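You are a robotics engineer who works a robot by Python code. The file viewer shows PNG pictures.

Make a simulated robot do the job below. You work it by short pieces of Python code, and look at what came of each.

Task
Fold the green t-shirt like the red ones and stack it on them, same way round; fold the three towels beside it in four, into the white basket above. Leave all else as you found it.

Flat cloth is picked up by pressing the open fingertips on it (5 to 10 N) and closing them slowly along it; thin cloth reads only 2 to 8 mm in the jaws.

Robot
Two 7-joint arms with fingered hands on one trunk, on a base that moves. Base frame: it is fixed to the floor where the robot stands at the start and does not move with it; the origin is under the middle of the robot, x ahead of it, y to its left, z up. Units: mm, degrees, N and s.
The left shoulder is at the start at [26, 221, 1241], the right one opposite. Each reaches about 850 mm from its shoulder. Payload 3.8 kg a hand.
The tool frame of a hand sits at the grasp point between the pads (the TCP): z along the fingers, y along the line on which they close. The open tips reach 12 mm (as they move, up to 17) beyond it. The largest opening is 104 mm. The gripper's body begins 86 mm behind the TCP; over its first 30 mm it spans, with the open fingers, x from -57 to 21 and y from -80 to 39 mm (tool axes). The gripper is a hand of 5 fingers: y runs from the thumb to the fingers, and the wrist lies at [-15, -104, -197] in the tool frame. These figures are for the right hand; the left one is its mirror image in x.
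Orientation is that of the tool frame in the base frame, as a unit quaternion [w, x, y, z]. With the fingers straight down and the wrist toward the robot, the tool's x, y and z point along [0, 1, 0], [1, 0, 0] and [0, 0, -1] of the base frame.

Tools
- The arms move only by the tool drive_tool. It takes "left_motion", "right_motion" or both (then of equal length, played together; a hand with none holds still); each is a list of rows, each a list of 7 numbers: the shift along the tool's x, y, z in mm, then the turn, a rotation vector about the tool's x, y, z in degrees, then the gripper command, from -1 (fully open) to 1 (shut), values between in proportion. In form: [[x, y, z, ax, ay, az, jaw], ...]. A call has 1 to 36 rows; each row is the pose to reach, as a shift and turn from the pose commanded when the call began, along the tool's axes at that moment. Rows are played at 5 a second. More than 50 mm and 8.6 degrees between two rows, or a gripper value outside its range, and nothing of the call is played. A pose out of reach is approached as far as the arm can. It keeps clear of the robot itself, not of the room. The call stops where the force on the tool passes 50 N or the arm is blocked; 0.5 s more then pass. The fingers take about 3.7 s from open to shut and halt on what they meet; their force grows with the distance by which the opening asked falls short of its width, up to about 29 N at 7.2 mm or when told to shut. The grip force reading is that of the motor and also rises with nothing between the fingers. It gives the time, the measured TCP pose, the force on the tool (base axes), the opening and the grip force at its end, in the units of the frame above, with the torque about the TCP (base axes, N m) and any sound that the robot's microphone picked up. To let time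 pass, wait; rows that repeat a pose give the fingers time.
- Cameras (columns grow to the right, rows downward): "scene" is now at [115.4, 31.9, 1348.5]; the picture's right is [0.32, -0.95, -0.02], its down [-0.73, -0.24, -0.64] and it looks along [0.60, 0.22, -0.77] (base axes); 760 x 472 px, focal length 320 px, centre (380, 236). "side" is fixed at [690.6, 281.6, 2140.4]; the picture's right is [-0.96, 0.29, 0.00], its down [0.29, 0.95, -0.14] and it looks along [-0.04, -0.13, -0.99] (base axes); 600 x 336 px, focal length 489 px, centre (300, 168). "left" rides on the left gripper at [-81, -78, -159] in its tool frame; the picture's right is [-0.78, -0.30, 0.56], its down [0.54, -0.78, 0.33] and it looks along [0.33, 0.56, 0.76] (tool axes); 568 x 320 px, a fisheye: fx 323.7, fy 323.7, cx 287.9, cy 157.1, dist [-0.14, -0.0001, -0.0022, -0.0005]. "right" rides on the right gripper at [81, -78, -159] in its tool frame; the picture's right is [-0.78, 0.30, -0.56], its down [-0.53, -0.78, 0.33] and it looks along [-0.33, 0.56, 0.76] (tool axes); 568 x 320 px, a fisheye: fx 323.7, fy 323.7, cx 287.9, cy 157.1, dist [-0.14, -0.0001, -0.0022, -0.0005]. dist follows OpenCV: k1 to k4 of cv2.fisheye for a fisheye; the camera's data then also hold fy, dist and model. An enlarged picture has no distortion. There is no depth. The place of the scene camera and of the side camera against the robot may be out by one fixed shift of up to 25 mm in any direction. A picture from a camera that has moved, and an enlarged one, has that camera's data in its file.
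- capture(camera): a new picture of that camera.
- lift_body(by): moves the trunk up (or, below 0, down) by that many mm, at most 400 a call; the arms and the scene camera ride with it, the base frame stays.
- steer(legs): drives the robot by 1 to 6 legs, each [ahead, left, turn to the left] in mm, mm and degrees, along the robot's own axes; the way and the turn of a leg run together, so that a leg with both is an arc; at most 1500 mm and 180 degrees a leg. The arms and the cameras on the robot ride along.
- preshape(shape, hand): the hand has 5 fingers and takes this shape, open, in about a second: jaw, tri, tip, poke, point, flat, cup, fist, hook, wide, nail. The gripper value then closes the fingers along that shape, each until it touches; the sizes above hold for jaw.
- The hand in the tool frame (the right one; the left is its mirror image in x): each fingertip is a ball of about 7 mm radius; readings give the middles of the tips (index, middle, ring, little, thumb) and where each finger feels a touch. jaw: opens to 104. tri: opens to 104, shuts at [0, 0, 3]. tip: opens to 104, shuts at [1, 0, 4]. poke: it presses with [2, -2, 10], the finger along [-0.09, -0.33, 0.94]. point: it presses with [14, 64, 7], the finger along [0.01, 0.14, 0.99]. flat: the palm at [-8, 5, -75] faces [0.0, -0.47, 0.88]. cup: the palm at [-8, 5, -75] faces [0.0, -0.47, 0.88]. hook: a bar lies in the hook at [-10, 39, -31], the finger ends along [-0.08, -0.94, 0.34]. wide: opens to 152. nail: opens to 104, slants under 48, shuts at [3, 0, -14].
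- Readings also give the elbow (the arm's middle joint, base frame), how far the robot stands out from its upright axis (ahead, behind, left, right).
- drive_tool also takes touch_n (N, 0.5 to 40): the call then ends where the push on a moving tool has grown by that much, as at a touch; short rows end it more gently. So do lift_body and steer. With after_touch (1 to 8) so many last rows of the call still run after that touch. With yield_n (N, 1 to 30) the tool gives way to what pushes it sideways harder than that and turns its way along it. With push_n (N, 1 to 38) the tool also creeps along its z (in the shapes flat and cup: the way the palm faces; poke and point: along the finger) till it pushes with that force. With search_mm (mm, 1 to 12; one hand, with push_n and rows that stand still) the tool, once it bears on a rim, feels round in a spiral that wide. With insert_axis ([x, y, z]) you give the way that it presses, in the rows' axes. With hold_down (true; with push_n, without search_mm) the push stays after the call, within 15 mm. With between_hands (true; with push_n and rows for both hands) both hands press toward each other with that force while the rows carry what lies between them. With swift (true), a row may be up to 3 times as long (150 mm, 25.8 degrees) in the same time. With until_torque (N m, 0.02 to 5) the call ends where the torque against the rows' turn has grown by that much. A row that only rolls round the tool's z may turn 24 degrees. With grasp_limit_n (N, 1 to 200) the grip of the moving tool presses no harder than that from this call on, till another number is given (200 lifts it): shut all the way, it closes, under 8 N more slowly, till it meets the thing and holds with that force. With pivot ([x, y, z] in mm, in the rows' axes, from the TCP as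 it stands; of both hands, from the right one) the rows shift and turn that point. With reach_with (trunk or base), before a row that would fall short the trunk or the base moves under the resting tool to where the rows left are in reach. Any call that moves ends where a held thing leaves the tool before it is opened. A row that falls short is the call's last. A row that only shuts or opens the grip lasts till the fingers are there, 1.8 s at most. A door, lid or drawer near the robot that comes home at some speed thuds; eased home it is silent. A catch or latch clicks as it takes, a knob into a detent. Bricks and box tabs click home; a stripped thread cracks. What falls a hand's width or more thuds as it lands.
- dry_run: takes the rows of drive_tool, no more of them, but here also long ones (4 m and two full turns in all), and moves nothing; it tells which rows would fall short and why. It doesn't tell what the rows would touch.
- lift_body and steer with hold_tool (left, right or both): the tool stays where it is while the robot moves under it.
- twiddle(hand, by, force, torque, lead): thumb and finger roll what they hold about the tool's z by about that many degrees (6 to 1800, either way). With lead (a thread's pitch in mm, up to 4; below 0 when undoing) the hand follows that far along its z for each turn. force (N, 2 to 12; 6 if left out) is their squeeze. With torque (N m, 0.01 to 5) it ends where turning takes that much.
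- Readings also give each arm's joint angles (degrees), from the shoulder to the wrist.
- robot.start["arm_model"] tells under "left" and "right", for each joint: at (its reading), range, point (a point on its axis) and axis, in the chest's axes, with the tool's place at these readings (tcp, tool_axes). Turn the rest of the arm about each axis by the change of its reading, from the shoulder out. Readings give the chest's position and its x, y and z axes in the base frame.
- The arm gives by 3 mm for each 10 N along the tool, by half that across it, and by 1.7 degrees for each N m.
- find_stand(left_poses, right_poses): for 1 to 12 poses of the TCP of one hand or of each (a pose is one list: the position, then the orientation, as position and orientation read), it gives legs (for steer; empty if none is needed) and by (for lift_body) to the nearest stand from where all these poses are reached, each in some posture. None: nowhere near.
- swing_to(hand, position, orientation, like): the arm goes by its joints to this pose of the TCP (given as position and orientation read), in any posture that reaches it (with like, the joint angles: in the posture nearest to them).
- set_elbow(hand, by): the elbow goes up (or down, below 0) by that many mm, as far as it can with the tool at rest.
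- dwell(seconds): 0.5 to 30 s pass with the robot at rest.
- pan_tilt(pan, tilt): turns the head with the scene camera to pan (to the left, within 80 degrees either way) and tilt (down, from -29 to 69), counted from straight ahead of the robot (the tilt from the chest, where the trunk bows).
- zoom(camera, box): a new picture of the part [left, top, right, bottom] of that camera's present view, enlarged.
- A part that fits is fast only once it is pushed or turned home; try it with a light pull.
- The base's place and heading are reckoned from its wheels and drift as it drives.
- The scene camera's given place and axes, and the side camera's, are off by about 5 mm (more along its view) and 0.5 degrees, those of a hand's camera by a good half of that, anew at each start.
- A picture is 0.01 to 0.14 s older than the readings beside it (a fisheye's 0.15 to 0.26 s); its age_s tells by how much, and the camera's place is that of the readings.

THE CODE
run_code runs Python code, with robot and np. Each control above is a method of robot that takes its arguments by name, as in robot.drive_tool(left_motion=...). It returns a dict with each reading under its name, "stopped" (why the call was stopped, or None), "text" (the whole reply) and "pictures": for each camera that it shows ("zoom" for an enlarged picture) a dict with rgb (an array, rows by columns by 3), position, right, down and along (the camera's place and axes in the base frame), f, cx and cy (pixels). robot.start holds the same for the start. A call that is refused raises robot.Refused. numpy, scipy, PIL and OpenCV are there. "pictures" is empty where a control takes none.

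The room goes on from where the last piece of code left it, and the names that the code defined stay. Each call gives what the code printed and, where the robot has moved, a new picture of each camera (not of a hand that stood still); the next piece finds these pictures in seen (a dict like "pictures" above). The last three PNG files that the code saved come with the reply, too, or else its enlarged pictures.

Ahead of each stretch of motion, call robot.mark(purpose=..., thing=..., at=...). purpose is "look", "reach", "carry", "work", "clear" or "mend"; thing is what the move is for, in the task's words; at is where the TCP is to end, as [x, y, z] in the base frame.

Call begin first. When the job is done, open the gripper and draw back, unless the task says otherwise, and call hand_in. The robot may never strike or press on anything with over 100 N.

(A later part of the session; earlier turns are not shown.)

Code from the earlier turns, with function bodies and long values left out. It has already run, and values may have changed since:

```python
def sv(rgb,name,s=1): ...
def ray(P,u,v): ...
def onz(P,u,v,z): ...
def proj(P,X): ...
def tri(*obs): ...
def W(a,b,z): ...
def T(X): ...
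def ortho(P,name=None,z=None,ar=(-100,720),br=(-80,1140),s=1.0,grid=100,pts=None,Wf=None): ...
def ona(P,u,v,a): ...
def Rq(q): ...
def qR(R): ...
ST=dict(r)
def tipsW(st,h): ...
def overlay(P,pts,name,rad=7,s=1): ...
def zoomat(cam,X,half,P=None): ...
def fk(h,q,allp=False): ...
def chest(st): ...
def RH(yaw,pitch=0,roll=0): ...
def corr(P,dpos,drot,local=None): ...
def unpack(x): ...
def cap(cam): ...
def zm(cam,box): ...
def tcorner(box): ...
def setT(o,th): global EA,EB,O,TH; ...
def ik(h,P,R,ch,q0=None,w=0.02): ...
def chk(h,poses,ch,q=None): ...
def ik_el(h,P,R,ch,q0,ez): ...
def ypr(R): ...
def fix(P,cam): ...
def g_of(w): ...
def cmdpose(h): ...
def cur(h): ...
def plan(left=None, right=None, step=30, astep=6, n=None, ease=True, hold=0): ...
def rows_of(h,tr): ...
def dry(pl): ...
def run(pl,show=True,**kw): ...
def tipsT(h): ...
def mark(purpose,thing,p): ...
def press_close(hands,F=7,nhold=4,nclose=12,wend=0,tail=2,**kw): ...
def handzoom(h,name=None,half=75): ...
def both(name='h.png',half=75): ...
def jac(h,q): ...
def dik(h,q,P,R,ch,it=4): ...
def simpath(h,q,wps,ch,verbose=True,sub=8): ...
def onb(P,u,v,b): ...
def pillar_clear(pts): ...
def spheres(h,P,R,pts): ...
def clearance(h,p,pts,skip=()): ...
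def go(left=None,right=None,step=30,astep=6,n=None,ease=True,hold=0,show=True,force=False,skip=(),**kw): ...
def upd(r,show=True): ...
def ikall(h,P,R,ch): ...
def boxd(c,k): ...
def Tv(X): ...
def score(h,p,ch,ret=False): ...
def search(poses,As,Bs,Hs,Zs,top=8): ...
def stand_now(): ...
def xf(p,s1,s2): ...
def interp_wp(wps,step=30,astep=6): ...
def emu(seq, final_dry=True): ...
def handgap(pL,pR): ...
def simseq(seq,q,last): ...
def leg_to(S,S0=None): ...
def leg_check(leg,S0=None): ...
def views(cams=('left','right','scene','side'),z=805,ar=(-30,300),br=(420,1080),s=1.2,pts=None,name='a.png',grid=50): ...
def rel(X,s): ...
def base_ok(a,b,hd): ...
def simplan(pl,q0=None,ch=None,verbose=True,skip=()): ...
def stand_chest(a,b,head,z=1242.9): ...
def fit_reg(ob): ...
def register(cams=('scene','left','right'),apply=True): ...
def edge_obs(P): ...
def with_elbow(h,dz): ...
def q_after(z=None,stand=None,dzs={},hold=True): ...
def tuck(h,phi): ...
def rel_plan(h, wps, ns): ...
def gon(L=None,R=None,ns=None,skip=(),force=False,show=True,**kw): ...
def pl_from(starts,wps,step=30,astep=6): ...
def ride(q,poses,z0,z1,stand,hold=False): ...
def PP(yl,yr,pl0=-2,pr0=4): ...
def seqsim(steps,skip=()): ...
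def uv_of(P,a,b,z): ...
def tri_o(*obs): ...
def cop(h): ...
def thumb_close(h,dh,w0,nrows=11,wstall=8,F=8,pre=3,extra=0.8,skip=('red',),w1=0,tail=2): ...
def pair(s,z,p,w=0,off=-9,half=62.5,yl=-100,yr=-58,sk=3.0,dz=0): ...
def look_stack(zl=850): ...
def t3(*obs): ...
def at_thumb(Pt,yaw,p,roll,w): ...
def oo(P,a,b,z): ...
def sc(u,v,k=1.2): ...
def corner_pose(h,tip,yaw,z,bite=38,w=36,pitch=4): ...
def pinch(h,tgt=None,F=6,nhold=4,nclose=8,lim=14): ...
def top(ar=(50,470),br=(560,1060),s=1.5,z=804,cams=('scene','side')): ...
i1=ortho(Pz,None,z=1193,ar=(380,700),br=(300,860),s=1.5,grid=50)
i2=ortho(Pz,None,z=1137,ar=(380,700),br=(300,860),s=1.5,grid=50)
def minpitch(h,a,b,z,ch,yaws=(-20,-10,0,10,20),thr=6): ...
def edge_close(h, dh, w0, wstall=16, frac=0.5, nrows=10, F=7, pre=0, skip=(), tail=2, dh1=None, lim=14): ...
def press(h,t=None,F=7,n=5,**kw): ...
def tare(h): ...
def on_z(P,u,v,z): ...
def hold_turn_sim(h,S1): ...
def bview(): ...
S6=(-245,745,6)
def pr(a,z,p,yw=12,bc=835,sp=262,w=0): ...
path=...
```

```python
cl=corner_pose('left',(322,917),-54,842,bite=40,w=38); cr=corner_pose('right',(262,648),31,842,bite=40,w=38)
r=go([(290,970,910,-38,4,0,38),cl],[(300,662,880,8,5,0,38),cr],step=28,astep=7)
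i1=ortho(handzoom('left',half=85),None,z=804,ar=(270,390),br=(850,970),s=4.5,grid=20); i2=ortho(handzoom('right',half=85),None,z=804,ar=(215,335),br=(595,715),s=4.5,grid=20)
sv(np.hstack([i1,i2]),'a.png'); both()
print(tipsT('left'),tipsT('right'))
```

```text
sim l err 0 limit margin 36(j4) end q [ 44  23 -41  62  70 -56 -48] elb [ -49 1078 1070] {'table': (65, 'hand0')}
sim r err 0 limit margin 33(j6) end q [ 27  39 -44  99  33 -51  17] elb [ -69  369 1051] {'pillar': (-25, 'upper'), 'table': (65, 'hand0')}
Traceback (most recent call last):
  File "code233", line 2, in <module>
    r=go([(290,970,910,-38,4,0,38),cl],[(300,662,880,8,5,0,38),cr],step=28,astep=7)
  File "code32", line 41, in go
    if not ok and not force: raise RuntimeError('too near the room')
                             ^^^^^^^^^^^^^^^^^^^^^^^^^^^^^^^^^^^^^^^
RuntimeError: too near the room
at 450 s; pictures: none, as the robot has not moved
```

```python
path=[pr(290,900,4,25),pr(320,1060,15,18),pr(335,1200,28,15),pr(352,1175,28,15),pr(265,1075,15,12),pr(185,990,2,10),pr(255,930,-14,10),pr(335,826,-26,10)]
for de in (-25,-40):
  seqsim([('elbow','right',de),('move',[(290,970,910,-38,4,0,38),cl],[(300,662,880,8,5,0,38),cr]),
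 ('move',[cl[:2]+(812,)+cl[3:]],[cr[:2]+(812,)+cr[3:]]),
 ('move',[p[0] for p in path[:4]],[p[1] for p in path[:4]]),
 ('move',[p[0] for p in path[4:6]],[p[1] for p in path[4:6]]),
 ('move',[p[0] for p in path[6:]],[p[1] for p in path[6:]])])
```

```text
-- elbow right
   right 0 [ 28.  -1. -24.  83. -23. -79.  49.] [ -57.2  558.1 1010.4]
-- move 
sim l err 0 limit margin 35(j4) end q [ 45  22 -42  60  70 -56 -49] elb [ -49 1076 1072] {'table': (65, 'hand0')}
sim r err 0 limit margin 21(j2) end q [ 14  23 -23  98  27 -59  -1] elb [-111  432 1001] {'pillar': (37, 'upper'), 'table': (65, 'hand0')}
-- move 
sim l err 0 limit margin 42(j2) end q [ 44  19 -42  54  72 -54 -54] elb [ -47 1064 1068] {'table': (35, 'hand0')}
sim r err 0 limit margin 45(j2) end q [ 14  22 -24  94  27 -54  -3] elb [-115  436  998] {'pillar': (37, 'upper'), 'table': (35, 'hand0'), 'red2': (69, 'hand2')}
-- move 
sim l err 0 limit margin 35(j4) end q [ 49  37 -26 104  42 -63  15] elb [ -68 1152 1118] {'table': (35, 'hand0')}
sim r err 0 limit margin 28(j6) end q [ 42  11 -20 111   9 -81  17] elb [   4  503 1057] {'pillar': (41, 'upper'), 'shelf': (44, 'hand0'), 'basket': (45, 'hand0'), 'table': (35, 'hand0'), 'red2': (69, 'hand2')}
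-- move 
sim l err 0 limit margin 17(j4) end q [ 23  51 -28 126  39 -76  31] elb [-172 1193 1089] {}
sim r err 0 limit margin 16(j4) end q [ 15  13 -29 128   1 -98  28] elb [-109  482  988] {'basket': (45, 'hand0')}
-- move 
sim l err 0 limit margin 17(j4) end q [ 60   8 -45  30  42 -69  -1] elb [  12 1011 1127] {'table': (28, 'hand0')}
sim r err 0 limit margin 15(j6) end q [ 50  -2 -24  43  14 -78  13] elb [  25  570 1085] {'shelf': (59, 'hand5'), 'table': (28, 'hand0')}
sim arms gap 49 ('hand4', 'hand4', 8)
-- elbow right
   right 0 [ 25.  -7. -17.  83. -30. -76.  44.] [ -70.5  586.1 1008. ]
-- move 
sim l err 0 limit margin 35(j4) end q [ 45  22 -42  60  70 -56 -49] elb [ -49 1076 1072] {'table': (65, 'hand0')}
sim r err 0 limit margin 15(j2) end q [ 12  15 -16  98  24 -62  -9] elb [-124  465  987] {'table': (65, 'hand0')}
-- move 
sim l err 0 limit margin 42(j2) end q [ 44  19 -42  54  72 -54 -54] elb [ -47 1064 1068] {'table': (35, 'hand0')}
sim r err 0 limit margin 37(j2) end q [ 11  15 -16  94  24 -57 -10] elb [-128  468  985] {'table': (35, 'hand0'), 'red2': (69, 'hand2')}
-- move 
sim l err 0 limit margin 35(j4) end q [ 49  37 -26 104  42 -63  15] elb [ -68 1152 1118] {'table': (35, 'hand0')}
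sim r err 0 limit margin 25(j2) end q [ 39   3 -15 111   4 -81  10] elb [  -6  538 1047] {'shelf': (44, 'hand0'), 'basket': (45, 'hand0'), 'table': (35, 'hand0'), 'red2': (69, 'hand2')}
-- move 
sim l err 0 limit margin 17(j4) end q [ 23  51 -28 126  39 -76  31] elb [-172 1193 1089] {}
sim r err 0 limit margin 16(j4) end q [ 11   5 -24 128  -5 -97  19] elb [-131  520  978] {'basket': (45, 'hand0')}
-- move 
sim l err 0 limit margin 17(j4) end q [ 60   8 -45  30  42 -69  -1] elb [  12 1011 1127] {'table': (28, 'hand0')}
sim r err 0 limit margin 15(j6) end q [ 48  -5 -16  43   6 -78  10] elb [  20  582 1083] {'shelf': (59, 'hand5'), 'table': (28, 'hand0')}
sim arms gap 49 ('hand4', 'hand4', 8)
at 450 s; pictures: none, as the robot has not moved
```

```python
r=upd(robot.set_elbow(hand='right',by=-25),False); print(T(ST['right_elbow']))
r=go([(290,970,910,-38,4,0,38),cl],[(300,662,880,8,5,0,38),cr],step=28,astep=7)
i1=ortho(handzoom('left',half=85),None,z=804,ar=(270,390),br=(850,970),s=4.5,grid=20); i2=ortho(handzoom('right',half=85),None,z=804,ar=(215,335),br=(595,715),s=4.5,grid=20)
sv(np.hstack([i1,i2]),'a.png'); both()
print(tipsT('left'),tipsT('right'))
```

```text
[ -48.7  543.9 1012. ]
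sim l err 0 limit margin 36(j4) end q [ 44  23 -41  62  70 -56 -48] elb [ -49 1078 1071] {'table': (65, 'hand0')}
sim r err 0 limit margin 26(j2) end q [ 16  27 -27  99  28 -57   3] elb [-102  414 1010] {'pillar': (19, 'upper'), 'table': (65, 'hand0')}
dry: 10 rows; every row is in reach
t 453.0 stopped: None
  l T [327.1 904.1 841.1] ypr [-53.9   4.1  -0. ] F [-0.6  0.2  0.1] w 36.7 g 0.0 q [ 44  22 -41  62  70 -57 -48] elb [ -50 1078 1069]
  r T [272.7 657.5 842.3] ypr [31.4  4.1 -0.2] F [ 0.1 -0.1  0.7] w 38.6 g 0.1 q [ 19  32 -32  99  30 -55   8] elb [ -92  397 1022]
[[338.4 879.3 838.9]
 [351.9 890.1 839.9]
 [366.  900.  843.1]
 [377.2 906.8 855.1]
 [311.4 925.5 836.1]] [[292.1 675.9 840.4]
 [301.5 661.9 842. ]
 [310.  647.8 844.3]
 [318.8 634.8 855.7]
 [250.6 644.2 838.3]]
at 453 s; pictures: scene, right, left, side, a.png, h.png
```

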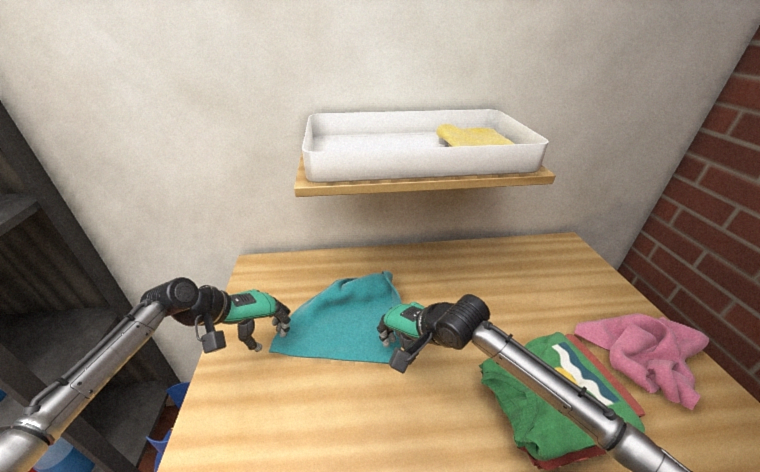

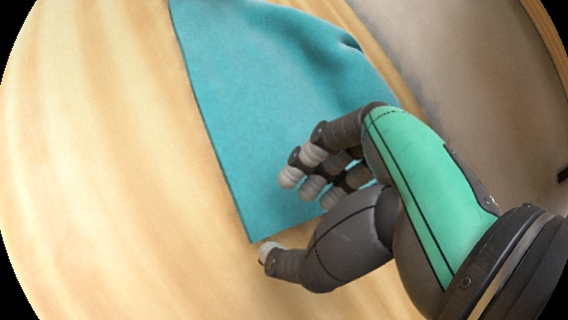

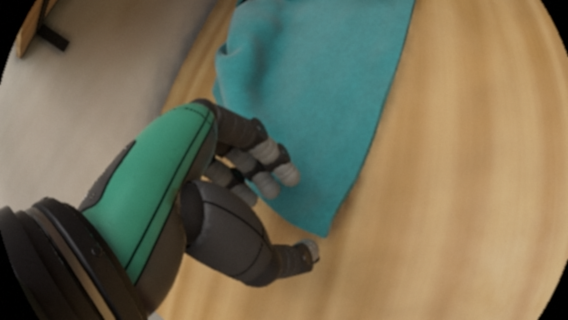

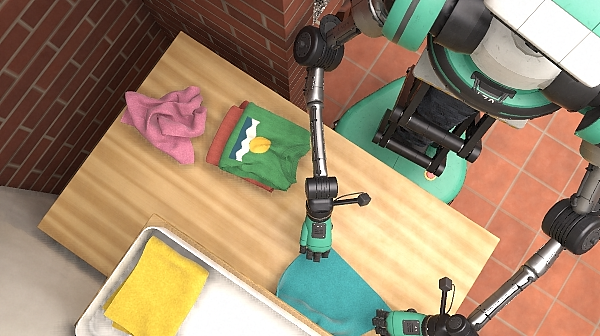

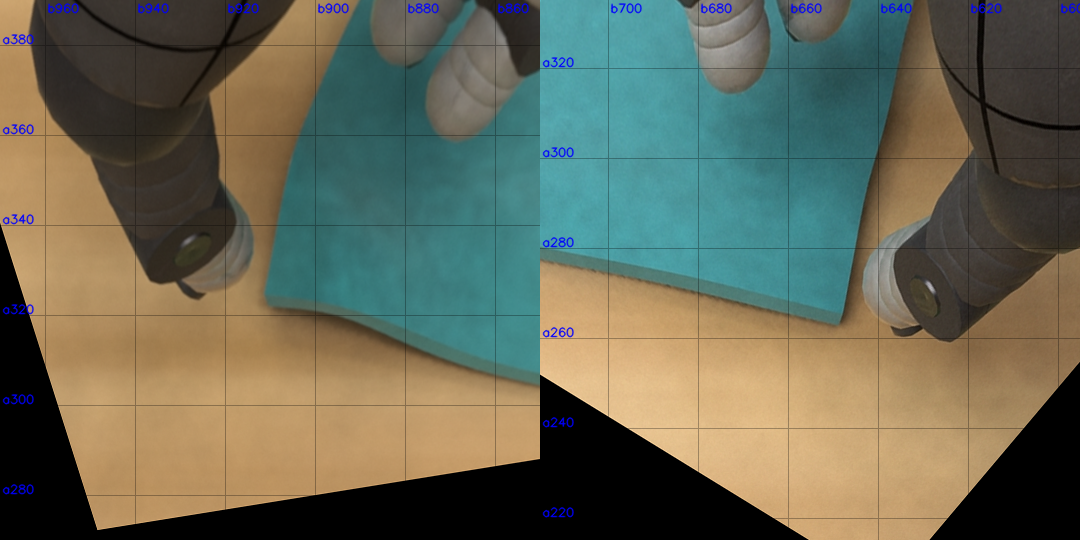

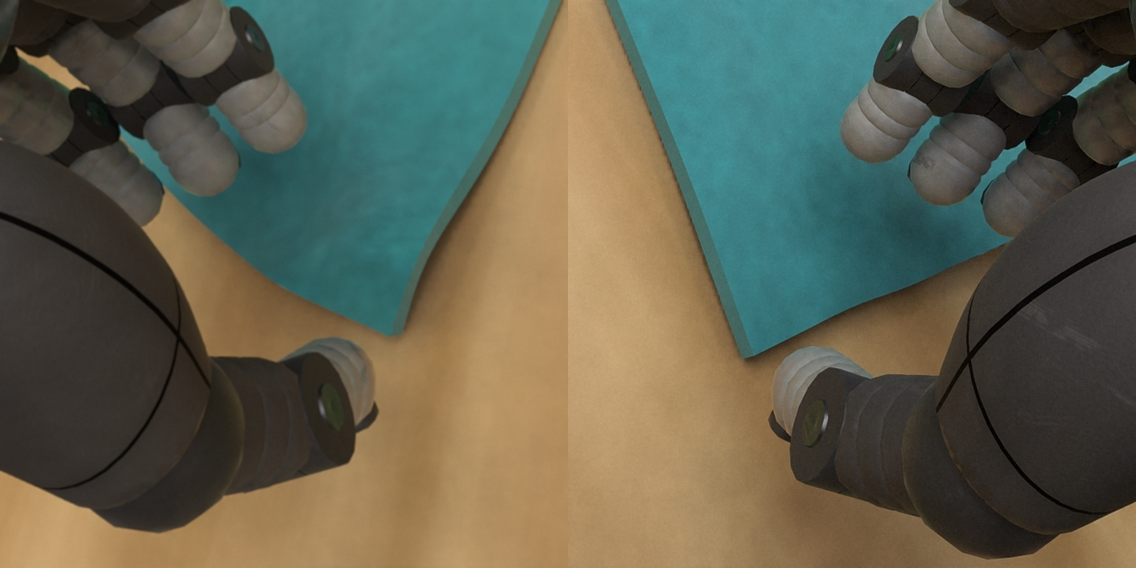

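```python
r=upd(robot.set_elbow(hand='right',by=-25),False); print(T(ST['right_elbow']))
cl=corner_pose('left',(324,911),-55,818,bite=40,w=38); cr=corner_pose('right',(265,648.5),32,818,bite=40,w=38)
r=go([cl],[cr],step=14,show=False)
def pinch2(F=6,nhold=3,nclose=8,lim=14):
    pl={}
    for h in ('left','right'):
        t=cur(h); tr=[t.copy() for i in range(nhold)]
        for i in range(nclose+1):
            p=t.copy(); p[6]=t[6]*max(0,1-(i+1)/nclose); tr.append(p)
        pl[h]=np.array(tr)
    r=run(pl,push_n=F,grasp_limit_n=lim); print(ST['left_fingertips'],ST['right_fingertips']); return r
mark('work','teal towel',cr)
r=pinch2(nhold=4); both(half=55)
```

```text
[-108.2  424.  1003.1]
sim l err 0 limit margin 42(j2) end q [ 44  19 -41  55  71 -55 -53] elb [ -44 1063 1067] {'table': (41, 'hand0')}
sim r err 0 limit margin 45(j4) end q [ 15  24 -25  94  28 -55  -2] elb [-108  429 1002] {'pillar': (31, 'upper'), 'table': (41, 'hand0')}
dry: 4 rows; every row is in reach
t 459.8 stopped: None
  l T [331.2 895.5 812.4] ypr [-55.1   4.2   0.1] F [ 0.  -2.8  7.1] w 10.8 g 13.4 q [ 44  18 -41  54  71 -54 -55] elb [ -42 1057 1067]
  r T [276.7 658.5 814.5] ypr [31.8  4.5 -0.1] F [1.2 1.2 6. ] w 10.8 g 13.8 q [ 15  24 -26  94  28 -53  -2] elb [-108  429 1001]
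[[-5.7, 12.7, 4.3], [10.8, 11.7, 3.1], [27.9, 9.4, 1.2], [42.7, 10.3, -11.1], [-0.9, -4.1, 1.1]] [[6.7, 11.9, 3.4], [-10.6, 10.6, 2.4], [-28.4, 8.3, 1.1], [-42.6, 10.3, -13.0], [0.6, -2.1, 0.3]]
at 460 s; pictures: scene, right, left, side, h.png
```

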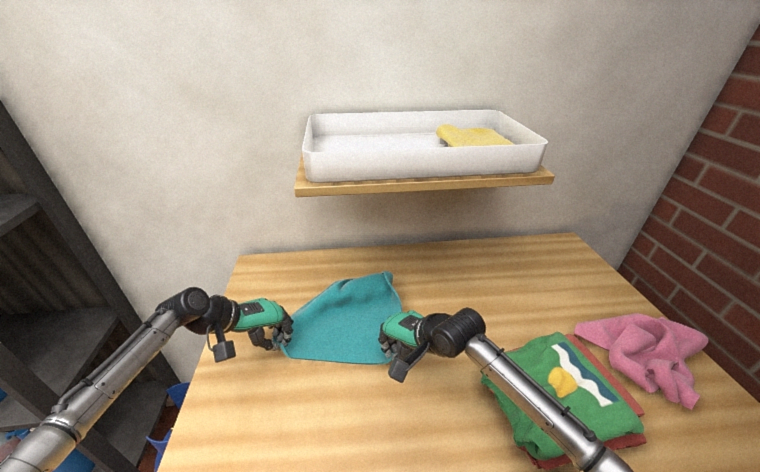

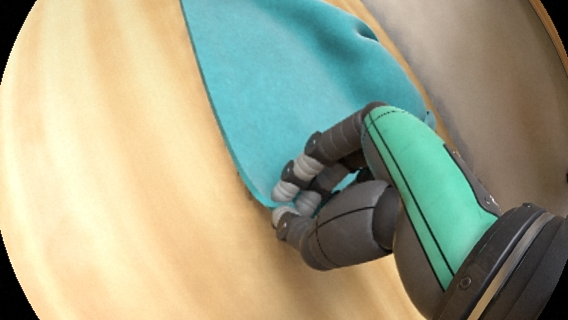

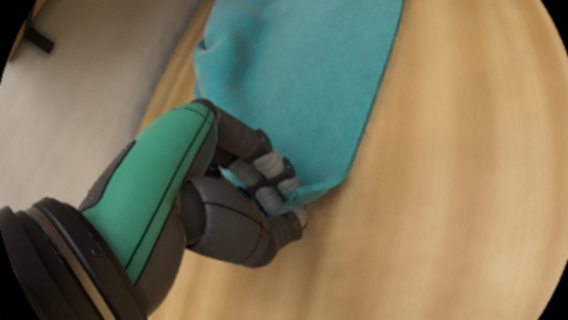

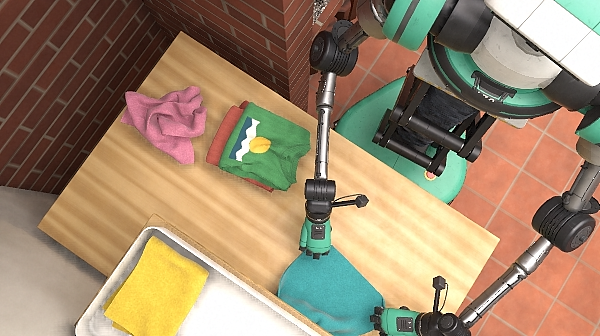

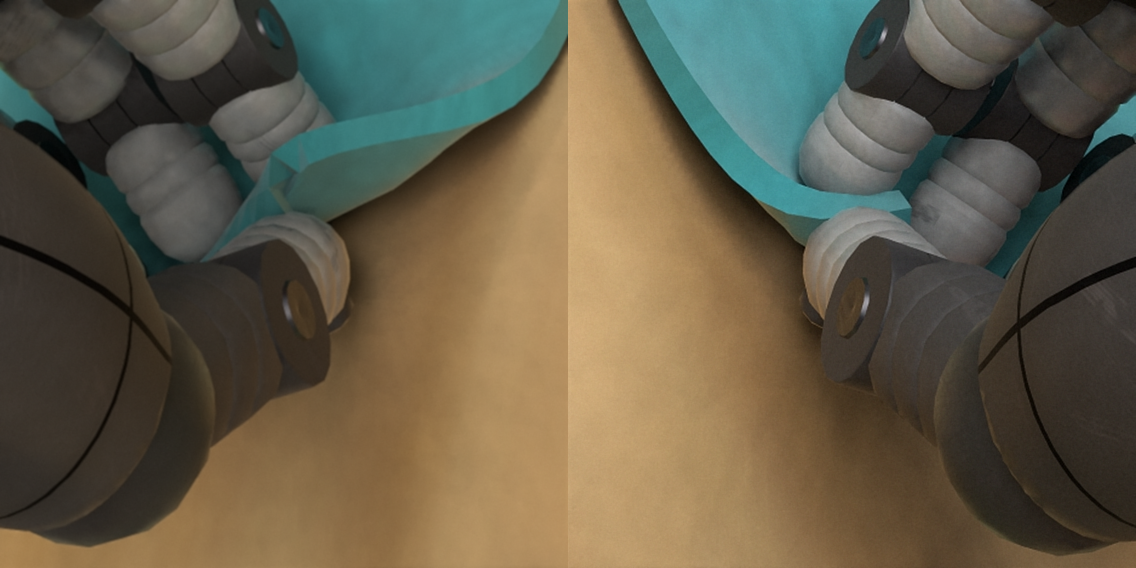

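```python
def pr(a,z,p,yw=12,bc=850,sp=248,w=0): return (a,bc+sp/2,z,-yw,p,0,w),(a,bc-sp/2,z,yw,p,0,w)
mark('work','teal towel',pr(330,1190,25)[1])
Lp_=[(330,900,850,-52,4,0,0),pr(312,940,8,32,bc=800)[0],pr(315,1070,16,22,bc=835)[0],pr(330,1195,26,16)[0]]
Rp_=[(282,660,850,32,4,0,0),pr(305,940,8,27,bc=800)[1],pr(315,1070,16,22,bc=835)[1],pr(330,1195,26,16)[1]]
r=go(Lp_,Rp_,step=28)
both(half=60)
sv(zm('scene',[170,90,480,380])['rgb'],'a.png')
```

```text
sim l err 0 limit margin 36(j4) end q [ 50  40 -23 108  47 -69  15] elb [ -70 1161 1127] {'table': (47, 'hand0')}
sim r err 0 limit margin 27(j6) end q [ 47  11 -24 113  11 -87  21] elb [  21  503 1074] {'pillar': (33, 'upper'), 'shelf': (49, 'hand0'), 'basket': (52, 'hand0'), 'table': (49, 'hand0')}
dry: 16 rows; every row is in reach
t 463.5 stopped: None
  l T [ 332.6  973.1 1193.6] ypr [-16.   25.6   0.2] F [-1.1 -0.7 -0.2] w 7.0 g 14.0 q [ 50  38 -22 107  46 -70  14] elb [ -66 1155 1122]
  r T [ 332.7  726.2 1192.1] ypr [16.2 25.4  0.2] F [ 0.   0.5 -0.5] w 5.1 g 13.5 q [ 48  12 -25 112  12 -87  23] elb [  25  496 1078]
at 465 s; pictures: scene, right, left, side, h.png, a.png
```

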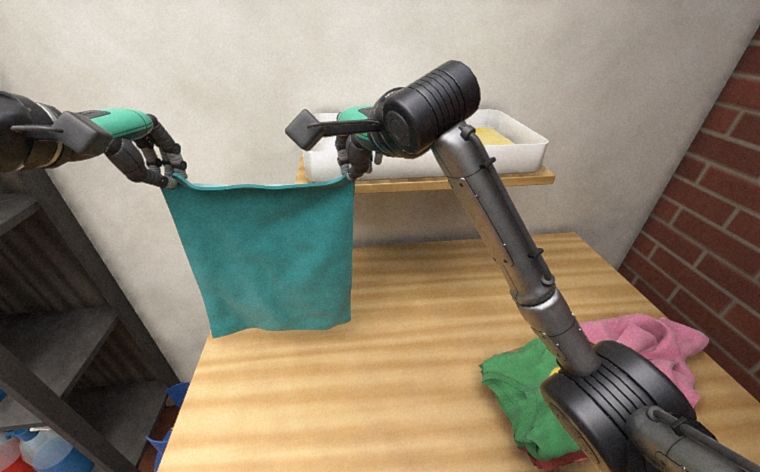

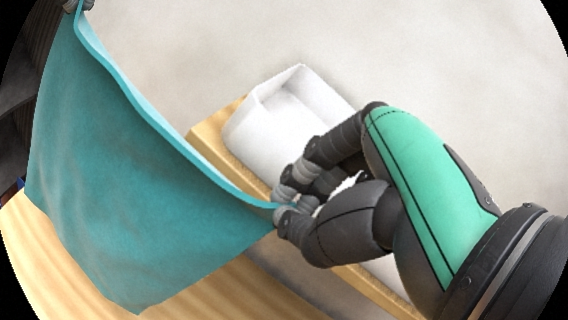

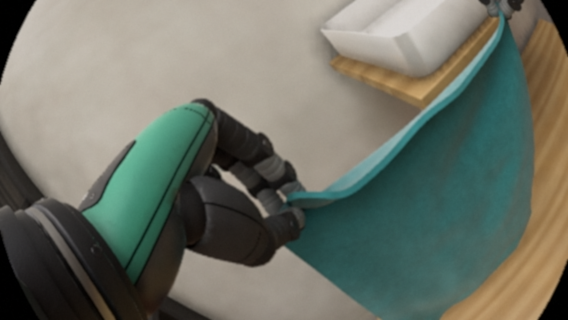

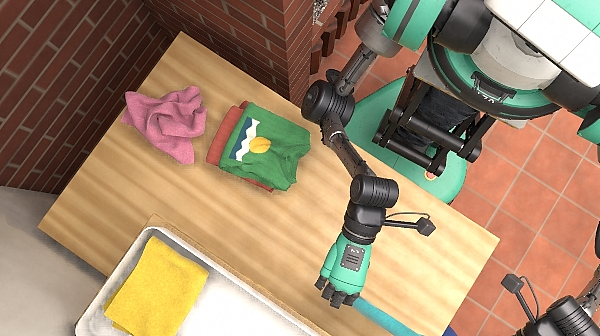

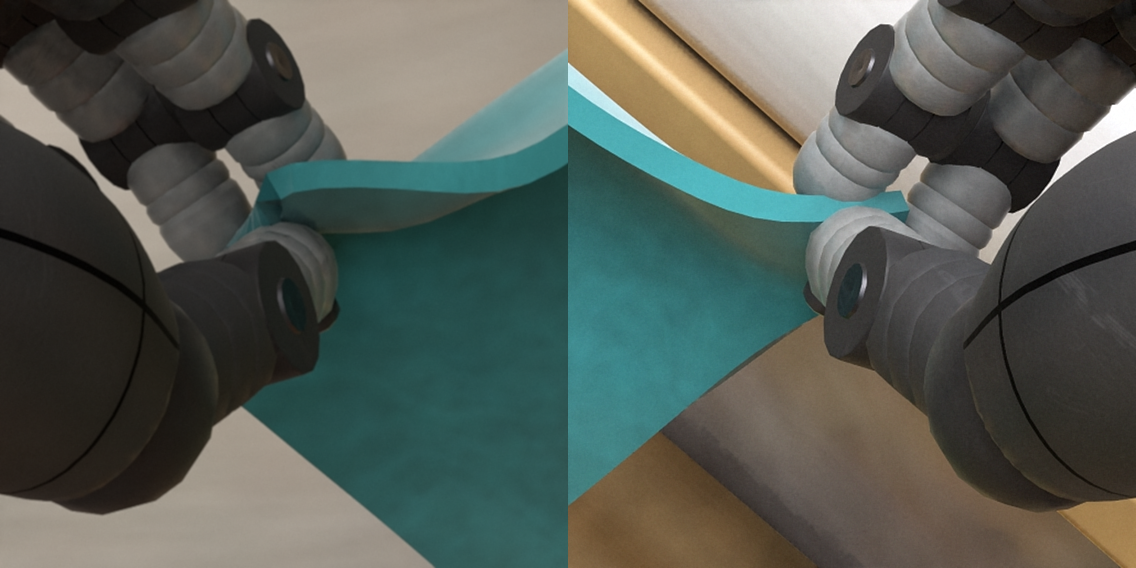

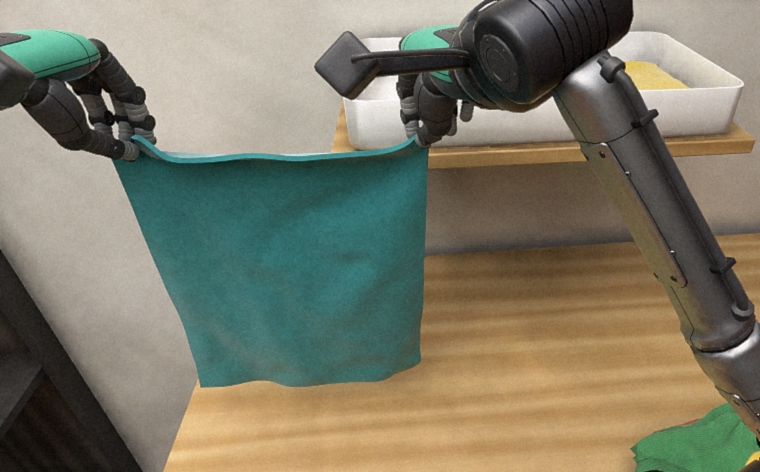

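```python
Pc=cap('scene'); Pr=cap('right'); Pl=cap('left')
sv(Pc['rgb'],'a.png'); sv(Pr['rgb'],'b.png')
print(t3((Pc,213,337),(Pr,26,195)), t3((Pc,350,319),(Pr,138,315)), t3((Pc,350,319),(Pl,531,212)))
for nm,(u,v) in dict(l=(213,337),r=(350,319),m=(280,331)).items():
    print(nm,[np.round(T(ona(Pc,u,v,a))) for a in (320,335,350)] if 1 else '')
```

```text
(array([ 327.4, 1010.4,  860.8]), array([2.9, 2.9])) (array([351.4, 742.3, 850. ]), array([0.5, 0.5])) (array([349.1, 741.4, 855.5]), array([2.4, 2.4]))
l [array([ 467., 1381.,  871.]), array([ 485., 1379.,  853.]), array([ 502., 1376.,  835.])]
r [array([ 295., 1179.,  887.]), array([ 307., 1169.,  869.]), array([ 318., 1160.,  852.])]
m [array([ 385., 1285.,  871.]), array([ 400., 1279.,  852.]), array([ 415., 1273.,  834.])]
at 468 s; pictures: a.png, b.png
```

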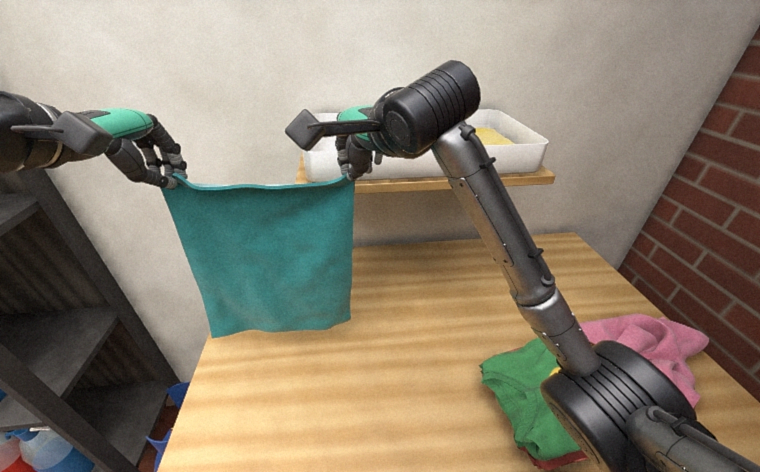

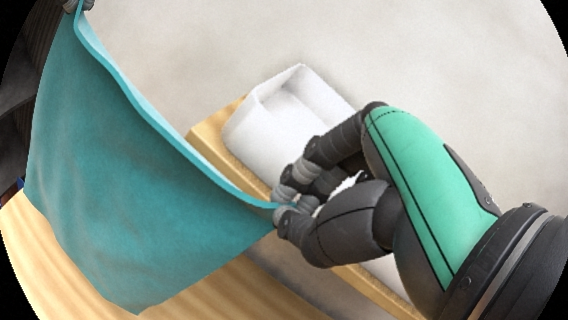

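```python
def pr2(a,z,p,yw=12,dzl=-10,**k):
    L_,R_=pr(a,z,p,yw,**k); L_=list(L_); L_[2]+=dzl; return tuple(L_),R_
path=[pr2(350,1172,27,16),pr2(346,1142,25,16),pr2(300,1102,19,14),pr2(238,1045,10,12),pr2(172,988,1,10)]
mark('work','teal towel',path[-1][1])
r=go([p[0] for p in path],[p[1] for p in path],step=22)
top(ar=(120,450),br=(660,1060),s=1.8,z=804,cams=('scene','side'))
views(cams=('left','right'),z=804,ar=(120,450),br=(660,1060),s=1.8,name='b.png')
```

```text
sim l err 0 limit margin 15(j4) end q [ 16  51 -23 128  38 -76  30] elb [-188 1193 1083] {}
sim r err 0 limit margin 14(j6) end q [  20   16  -36  128    3 -100   36] elb [-88 471 996] {'shelf': (61, 'hand0'), 'basket': (35, 'hand0')}
sim arms gap 65 ('hand4', 'hand4', 15)
dry: 16 rows; every row is in reach
t 471.5 stopped: None
  l T [171.  974.8 977.1] ypr [-10.2   0.9   0.1] F [-0.3 -1.4  0. ] w 6.2 g 14.0 q [ 17  52 -24 128  39 -75  30] elb [-188 1197 1087]
  r T [172.4 726.6 987.9] ypr [ 9.7  1.3 -0.3] F [-0.3  1.6 -0.4] w 5.1 g 14.3 q [  20   16  -36  128    2 -100   36] elb [-88 471 996]
at 472 s; pictures: scene, right, left, side, a.png, b.png
```

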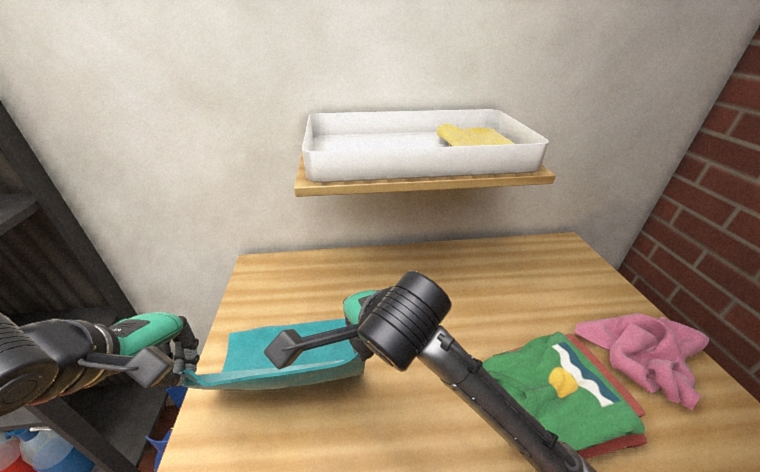

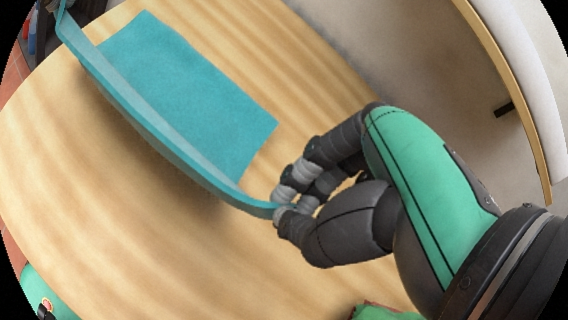

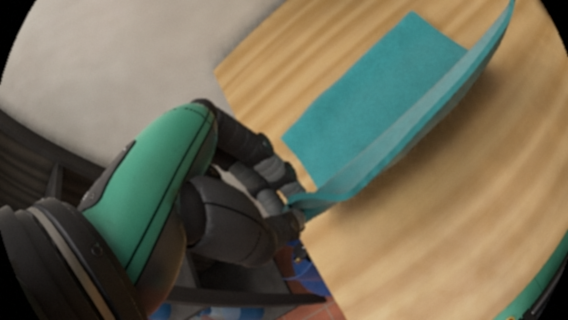

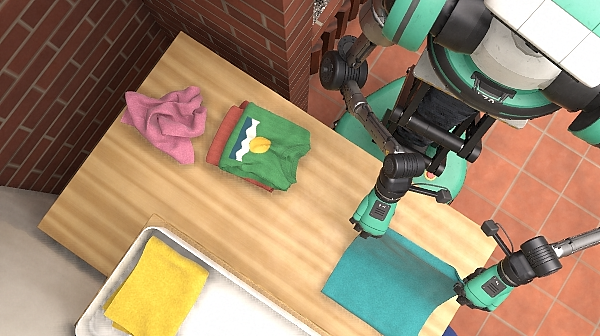

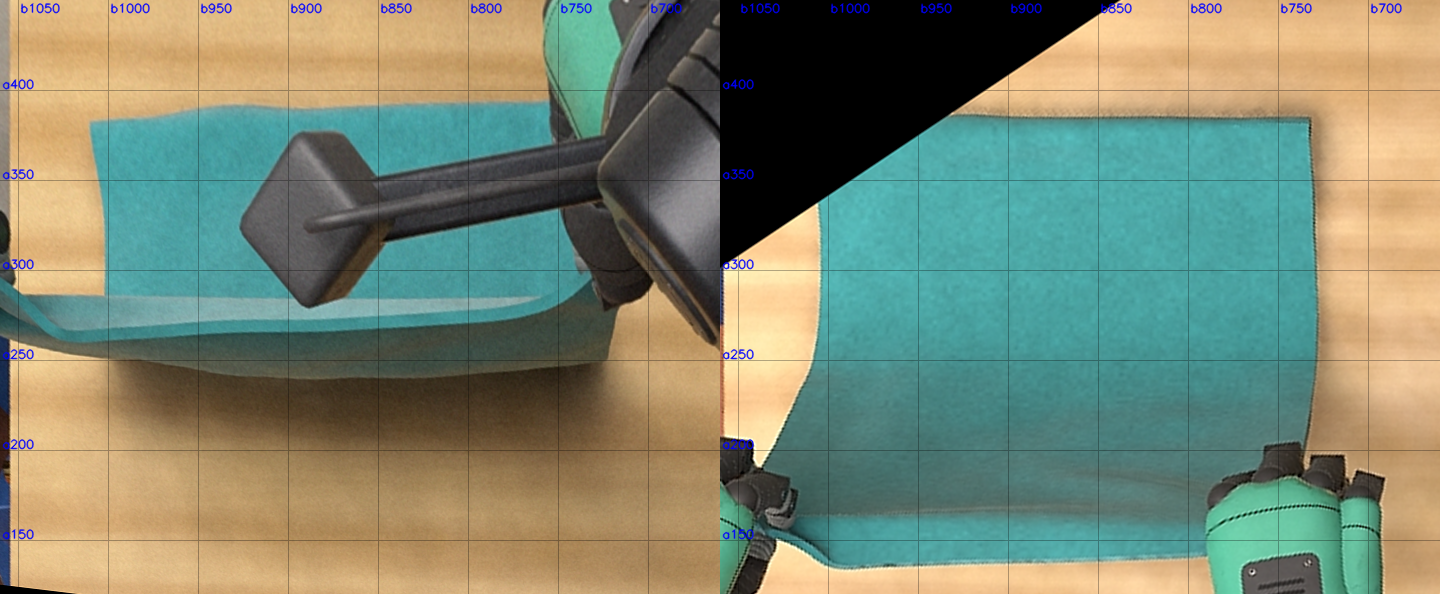

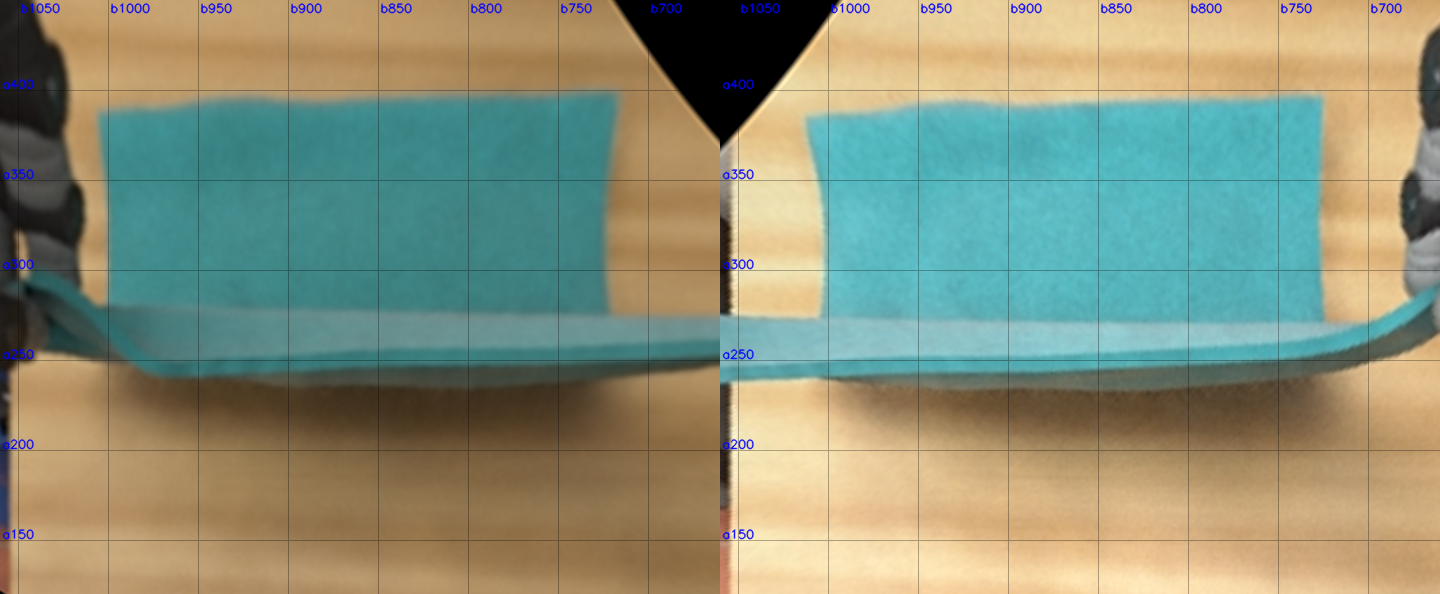

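```python
Lf=[(235,980,948,-10,-10,0,0),(305,986,900,-10,-18,0,0),(358,989,845,-10,-23,0,0),(370,990,824,-10,-24,0,0)]
Rf=[(240,732,955,10,-10,0,0),(313,738,903,10,-18,0,0),(368,741,847,10,-23,0,0),(381,742,826,10,-24,0,0)]
mark('work','teal towel',Rf[-1])
r=go(Lf,Rf,step=24)
top(ar=(170,450),br=(660,1060),s=1.8,z=810,cams=('scene','side'))
both(half=80)
```

```text
sim l err 7 limit margin 11(j4) end q [ 67   4 -42  14  42 -60 -10] elb [  31  990 1156] {'table': (28, 'hand0')}
sim r err 11 limit margin 14(j6) end q [ 59  -7 -28  26  16 -66  15] elb [  49  598 1127] {'shelf': (29, 'hand5'), 'basket': (49, 'hand5'), 'table': (30, 'hand0')}
sim arms gap 38 ('hand4', 'hand4', 12)
dry: 13 rows; left hand would fall short: row 12, 13 (row 12: the arm is stretched; short by 8.0 mm and 0.0 degrees; the last pose is in reach with the trunk moved by -150.0 mm; with reach_with the robot looks for a place from which the rows are in reach) | right hand would fall short: row 12, 13 (row 12: the arm is stretched; short by 11.0 mm and 0.0 degrees; the last pose is in reach with the trunk moved by -150.0 mm; with reach_with the robot looks for a place from which the rows are in reach)
Traceback (most recent call last):
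  File "code240", line 4, in <module>
    r=go(Lf,Rf,step=24)
  File "code32", line 42, in go
    if not dry(pl) and not force: raise RuntimeError('not in reach')
                                  ^^^^^^^^^^^^^^^^^^^^^^^^^^^^^^^^^^
RuntimeError: not in reach
at 472 s; pictures: scene, side
```

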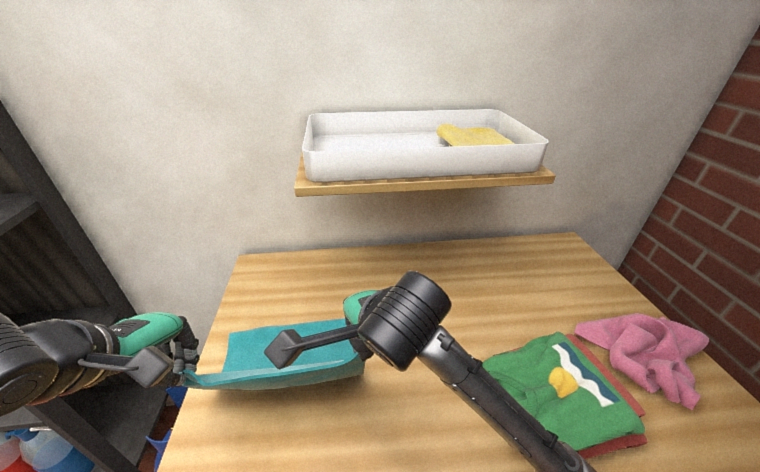

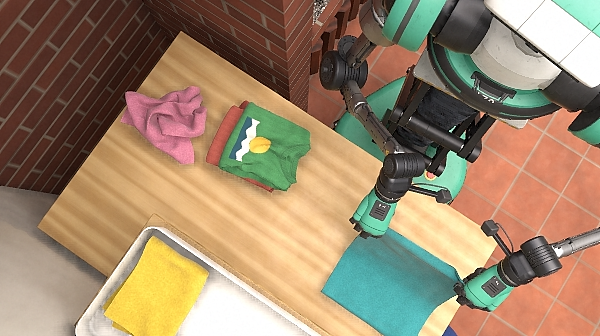

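```python
for dz in (-50,-80):
  print('======',dz)
  seqsim([('move',Lf[:2],Rf[:2]),('lift',dz,'hold'),('move',Lf[2:],Rf[2:]),
   ('move',[(392,992,828,-10,-24,0,24),(392,992,880,-12,-14,0,30)],[(403,740,830,10,-24,0,24),(400,738,880,10,-12,0,30)]),
   ('move',[(350,880,900,-50,-8,0,36),(305,740,850,-84,-8,0,40),(305,738,815,-84,-7,0,40)],[(380,650,890,14,0,0,32),(370,590,900,18,8,0,32)]),
   ('move',[(305,760,860,-84,-10,0,0),(305,870,925,-83,10,0,0),(305,990,835,-82,35,0,0),(303,1050,850,-82,35,0,22)],None)])
```

```text
====== -50
-- move 
sim l err 0 limit margin 16(j4) end q [ 48  26 -40  72  41 -80  10] elb [ -46 1097 1090] {}
sim r err 0 limit margin 14(j6) end q [ 43   3 -31  72  15 -89  23] elb [   5  544 1057] {}
sim arms gap 45 ('hand4', 'hand4', 6)
-- lift -50
  ride left e0 [ 52  28 -37  80  43 -88  12] [ -34 1110 1046]
  ride right e0 [ 47   4 -29  80  16 -98  24] [  22  543 1009]
-- move 
sim l err 0 limit margin 27(j6) end q [ 67   9 -42  31  41 -72  -4] elb [  32 1022 1095] {'table': (28, 'hand0')}
sim r err 0 limit margin 16(j2) end q [ 66  -7 -28  28  18 -75  15] elb [  67  600 1092] {'shelf': (31, 'hand5'), 'basket': (49, 'hand5'), 'table': (30, 'hand0'), 'red2': (67, 'upper')}
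sim arms gap 38 ('hand4', 'hand4', 4)
-- move 
sim l err 5 limit margin 13(j4) end q [ 64  17 -40  49  42 -73  -1] elb [  16 1059 1083] {'table': (28, 'hand0')}
sim r err 5 limit margin 11(j4) end q [ 56  -1 -27  55  13 -79  18] elb [  50  568 1049] {'shelf': (11, 'hand5'), 'basket': (33, 'hand5'), 'table': (30, 'hand0'), 'bskL': (58, 'hand6')}
sim arms gap 38 ('hand4', 'hand4', 0)
   NOT OK
-- move 
Traceback (most recent call last):
  File "code241", line 3, in <module>
    seqsim([('move',Lf[:2],Rf[:2]),('lift',dz,'hold'),('move',Lf[2:],Rf[2:]),
    ~~~~~~^^^^^^^^^^^^^^^^^^^^^^^^^^^^^^^^^^^^^^^^^^^^^^^^^^^^^^^^^^^^^^^^^^^
  File "code116", line 8, in seqsim
    pl=pl_from(po,wps)
  File "code101", line 3, in pl_from
    d=np.max([np.maximum(np.linalg.norm(np.diff(p[:,:3],axis=0),axis=1)/step,np.linalg.norm(np.diff(p[:,3:6],axis=0),axis=1)/astep) for p in paths.values()],axis=0)
ValueError: setting an array element with a sequence. The requested array has an inhomogeneous shape after 1 dimensions. The detected shape was (2,) + inhomogeneous part.
at 472 s; pictures: none, as the robot has not moved
```

```python
Lf=[(176,975,1032,-10,7,0,0),(225,980,985,-10,-4,0,0),(280,985,900,-10,-16,0,0)]
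Rf=[(176,727,1044,10,7,0,0),(230,732,993,10,-4,0,0),(286,737,903,10,-16,0,0)]
r=go(Lf,Rf,step=24)
top(ar=(140,420),br=(660,1060),s=1.8,z=804,cams=('scene','side'))
views(cams=('left','right'),z=804,ar=(140,420),br=(660,1060),s=1.8,name='b.png')
```

```text
sim l err 0 limit margin 10(j4) end q [ 42  31 -39  84  42 -80  14] elb [ -70 1119 1078] {}
sim r err 0 limit margin 10(j6) end q [ 37   6 -31  83  13 -91  26] elb [ -15  530 1035] {}
sim arms gap 47 ('hand4', 'hand4', 11)
dry: 12 rows; every row is in reach
t 474.8 stopped: None
  l T [280.4 984.9 900.2] ypr [ -9.6 -16.1  -0.3] F [-0.2 -2.6 -0.2] w 6.2 g 13.3 q [ 42  31 -38  84  41 -80  14] elb [ -70 1117 1077]
  r T [285.2 737.6 902.8] ypr [ 10.4 -16.5   0.3] F [-0.5  2.5  0.2] w 5.1 g 14.0 q [ 42  12 -40  83  23 -89  32] elb [   2  502 1051]
at 475 s; pictures: scene, right, left, side, a.png, b.png
```

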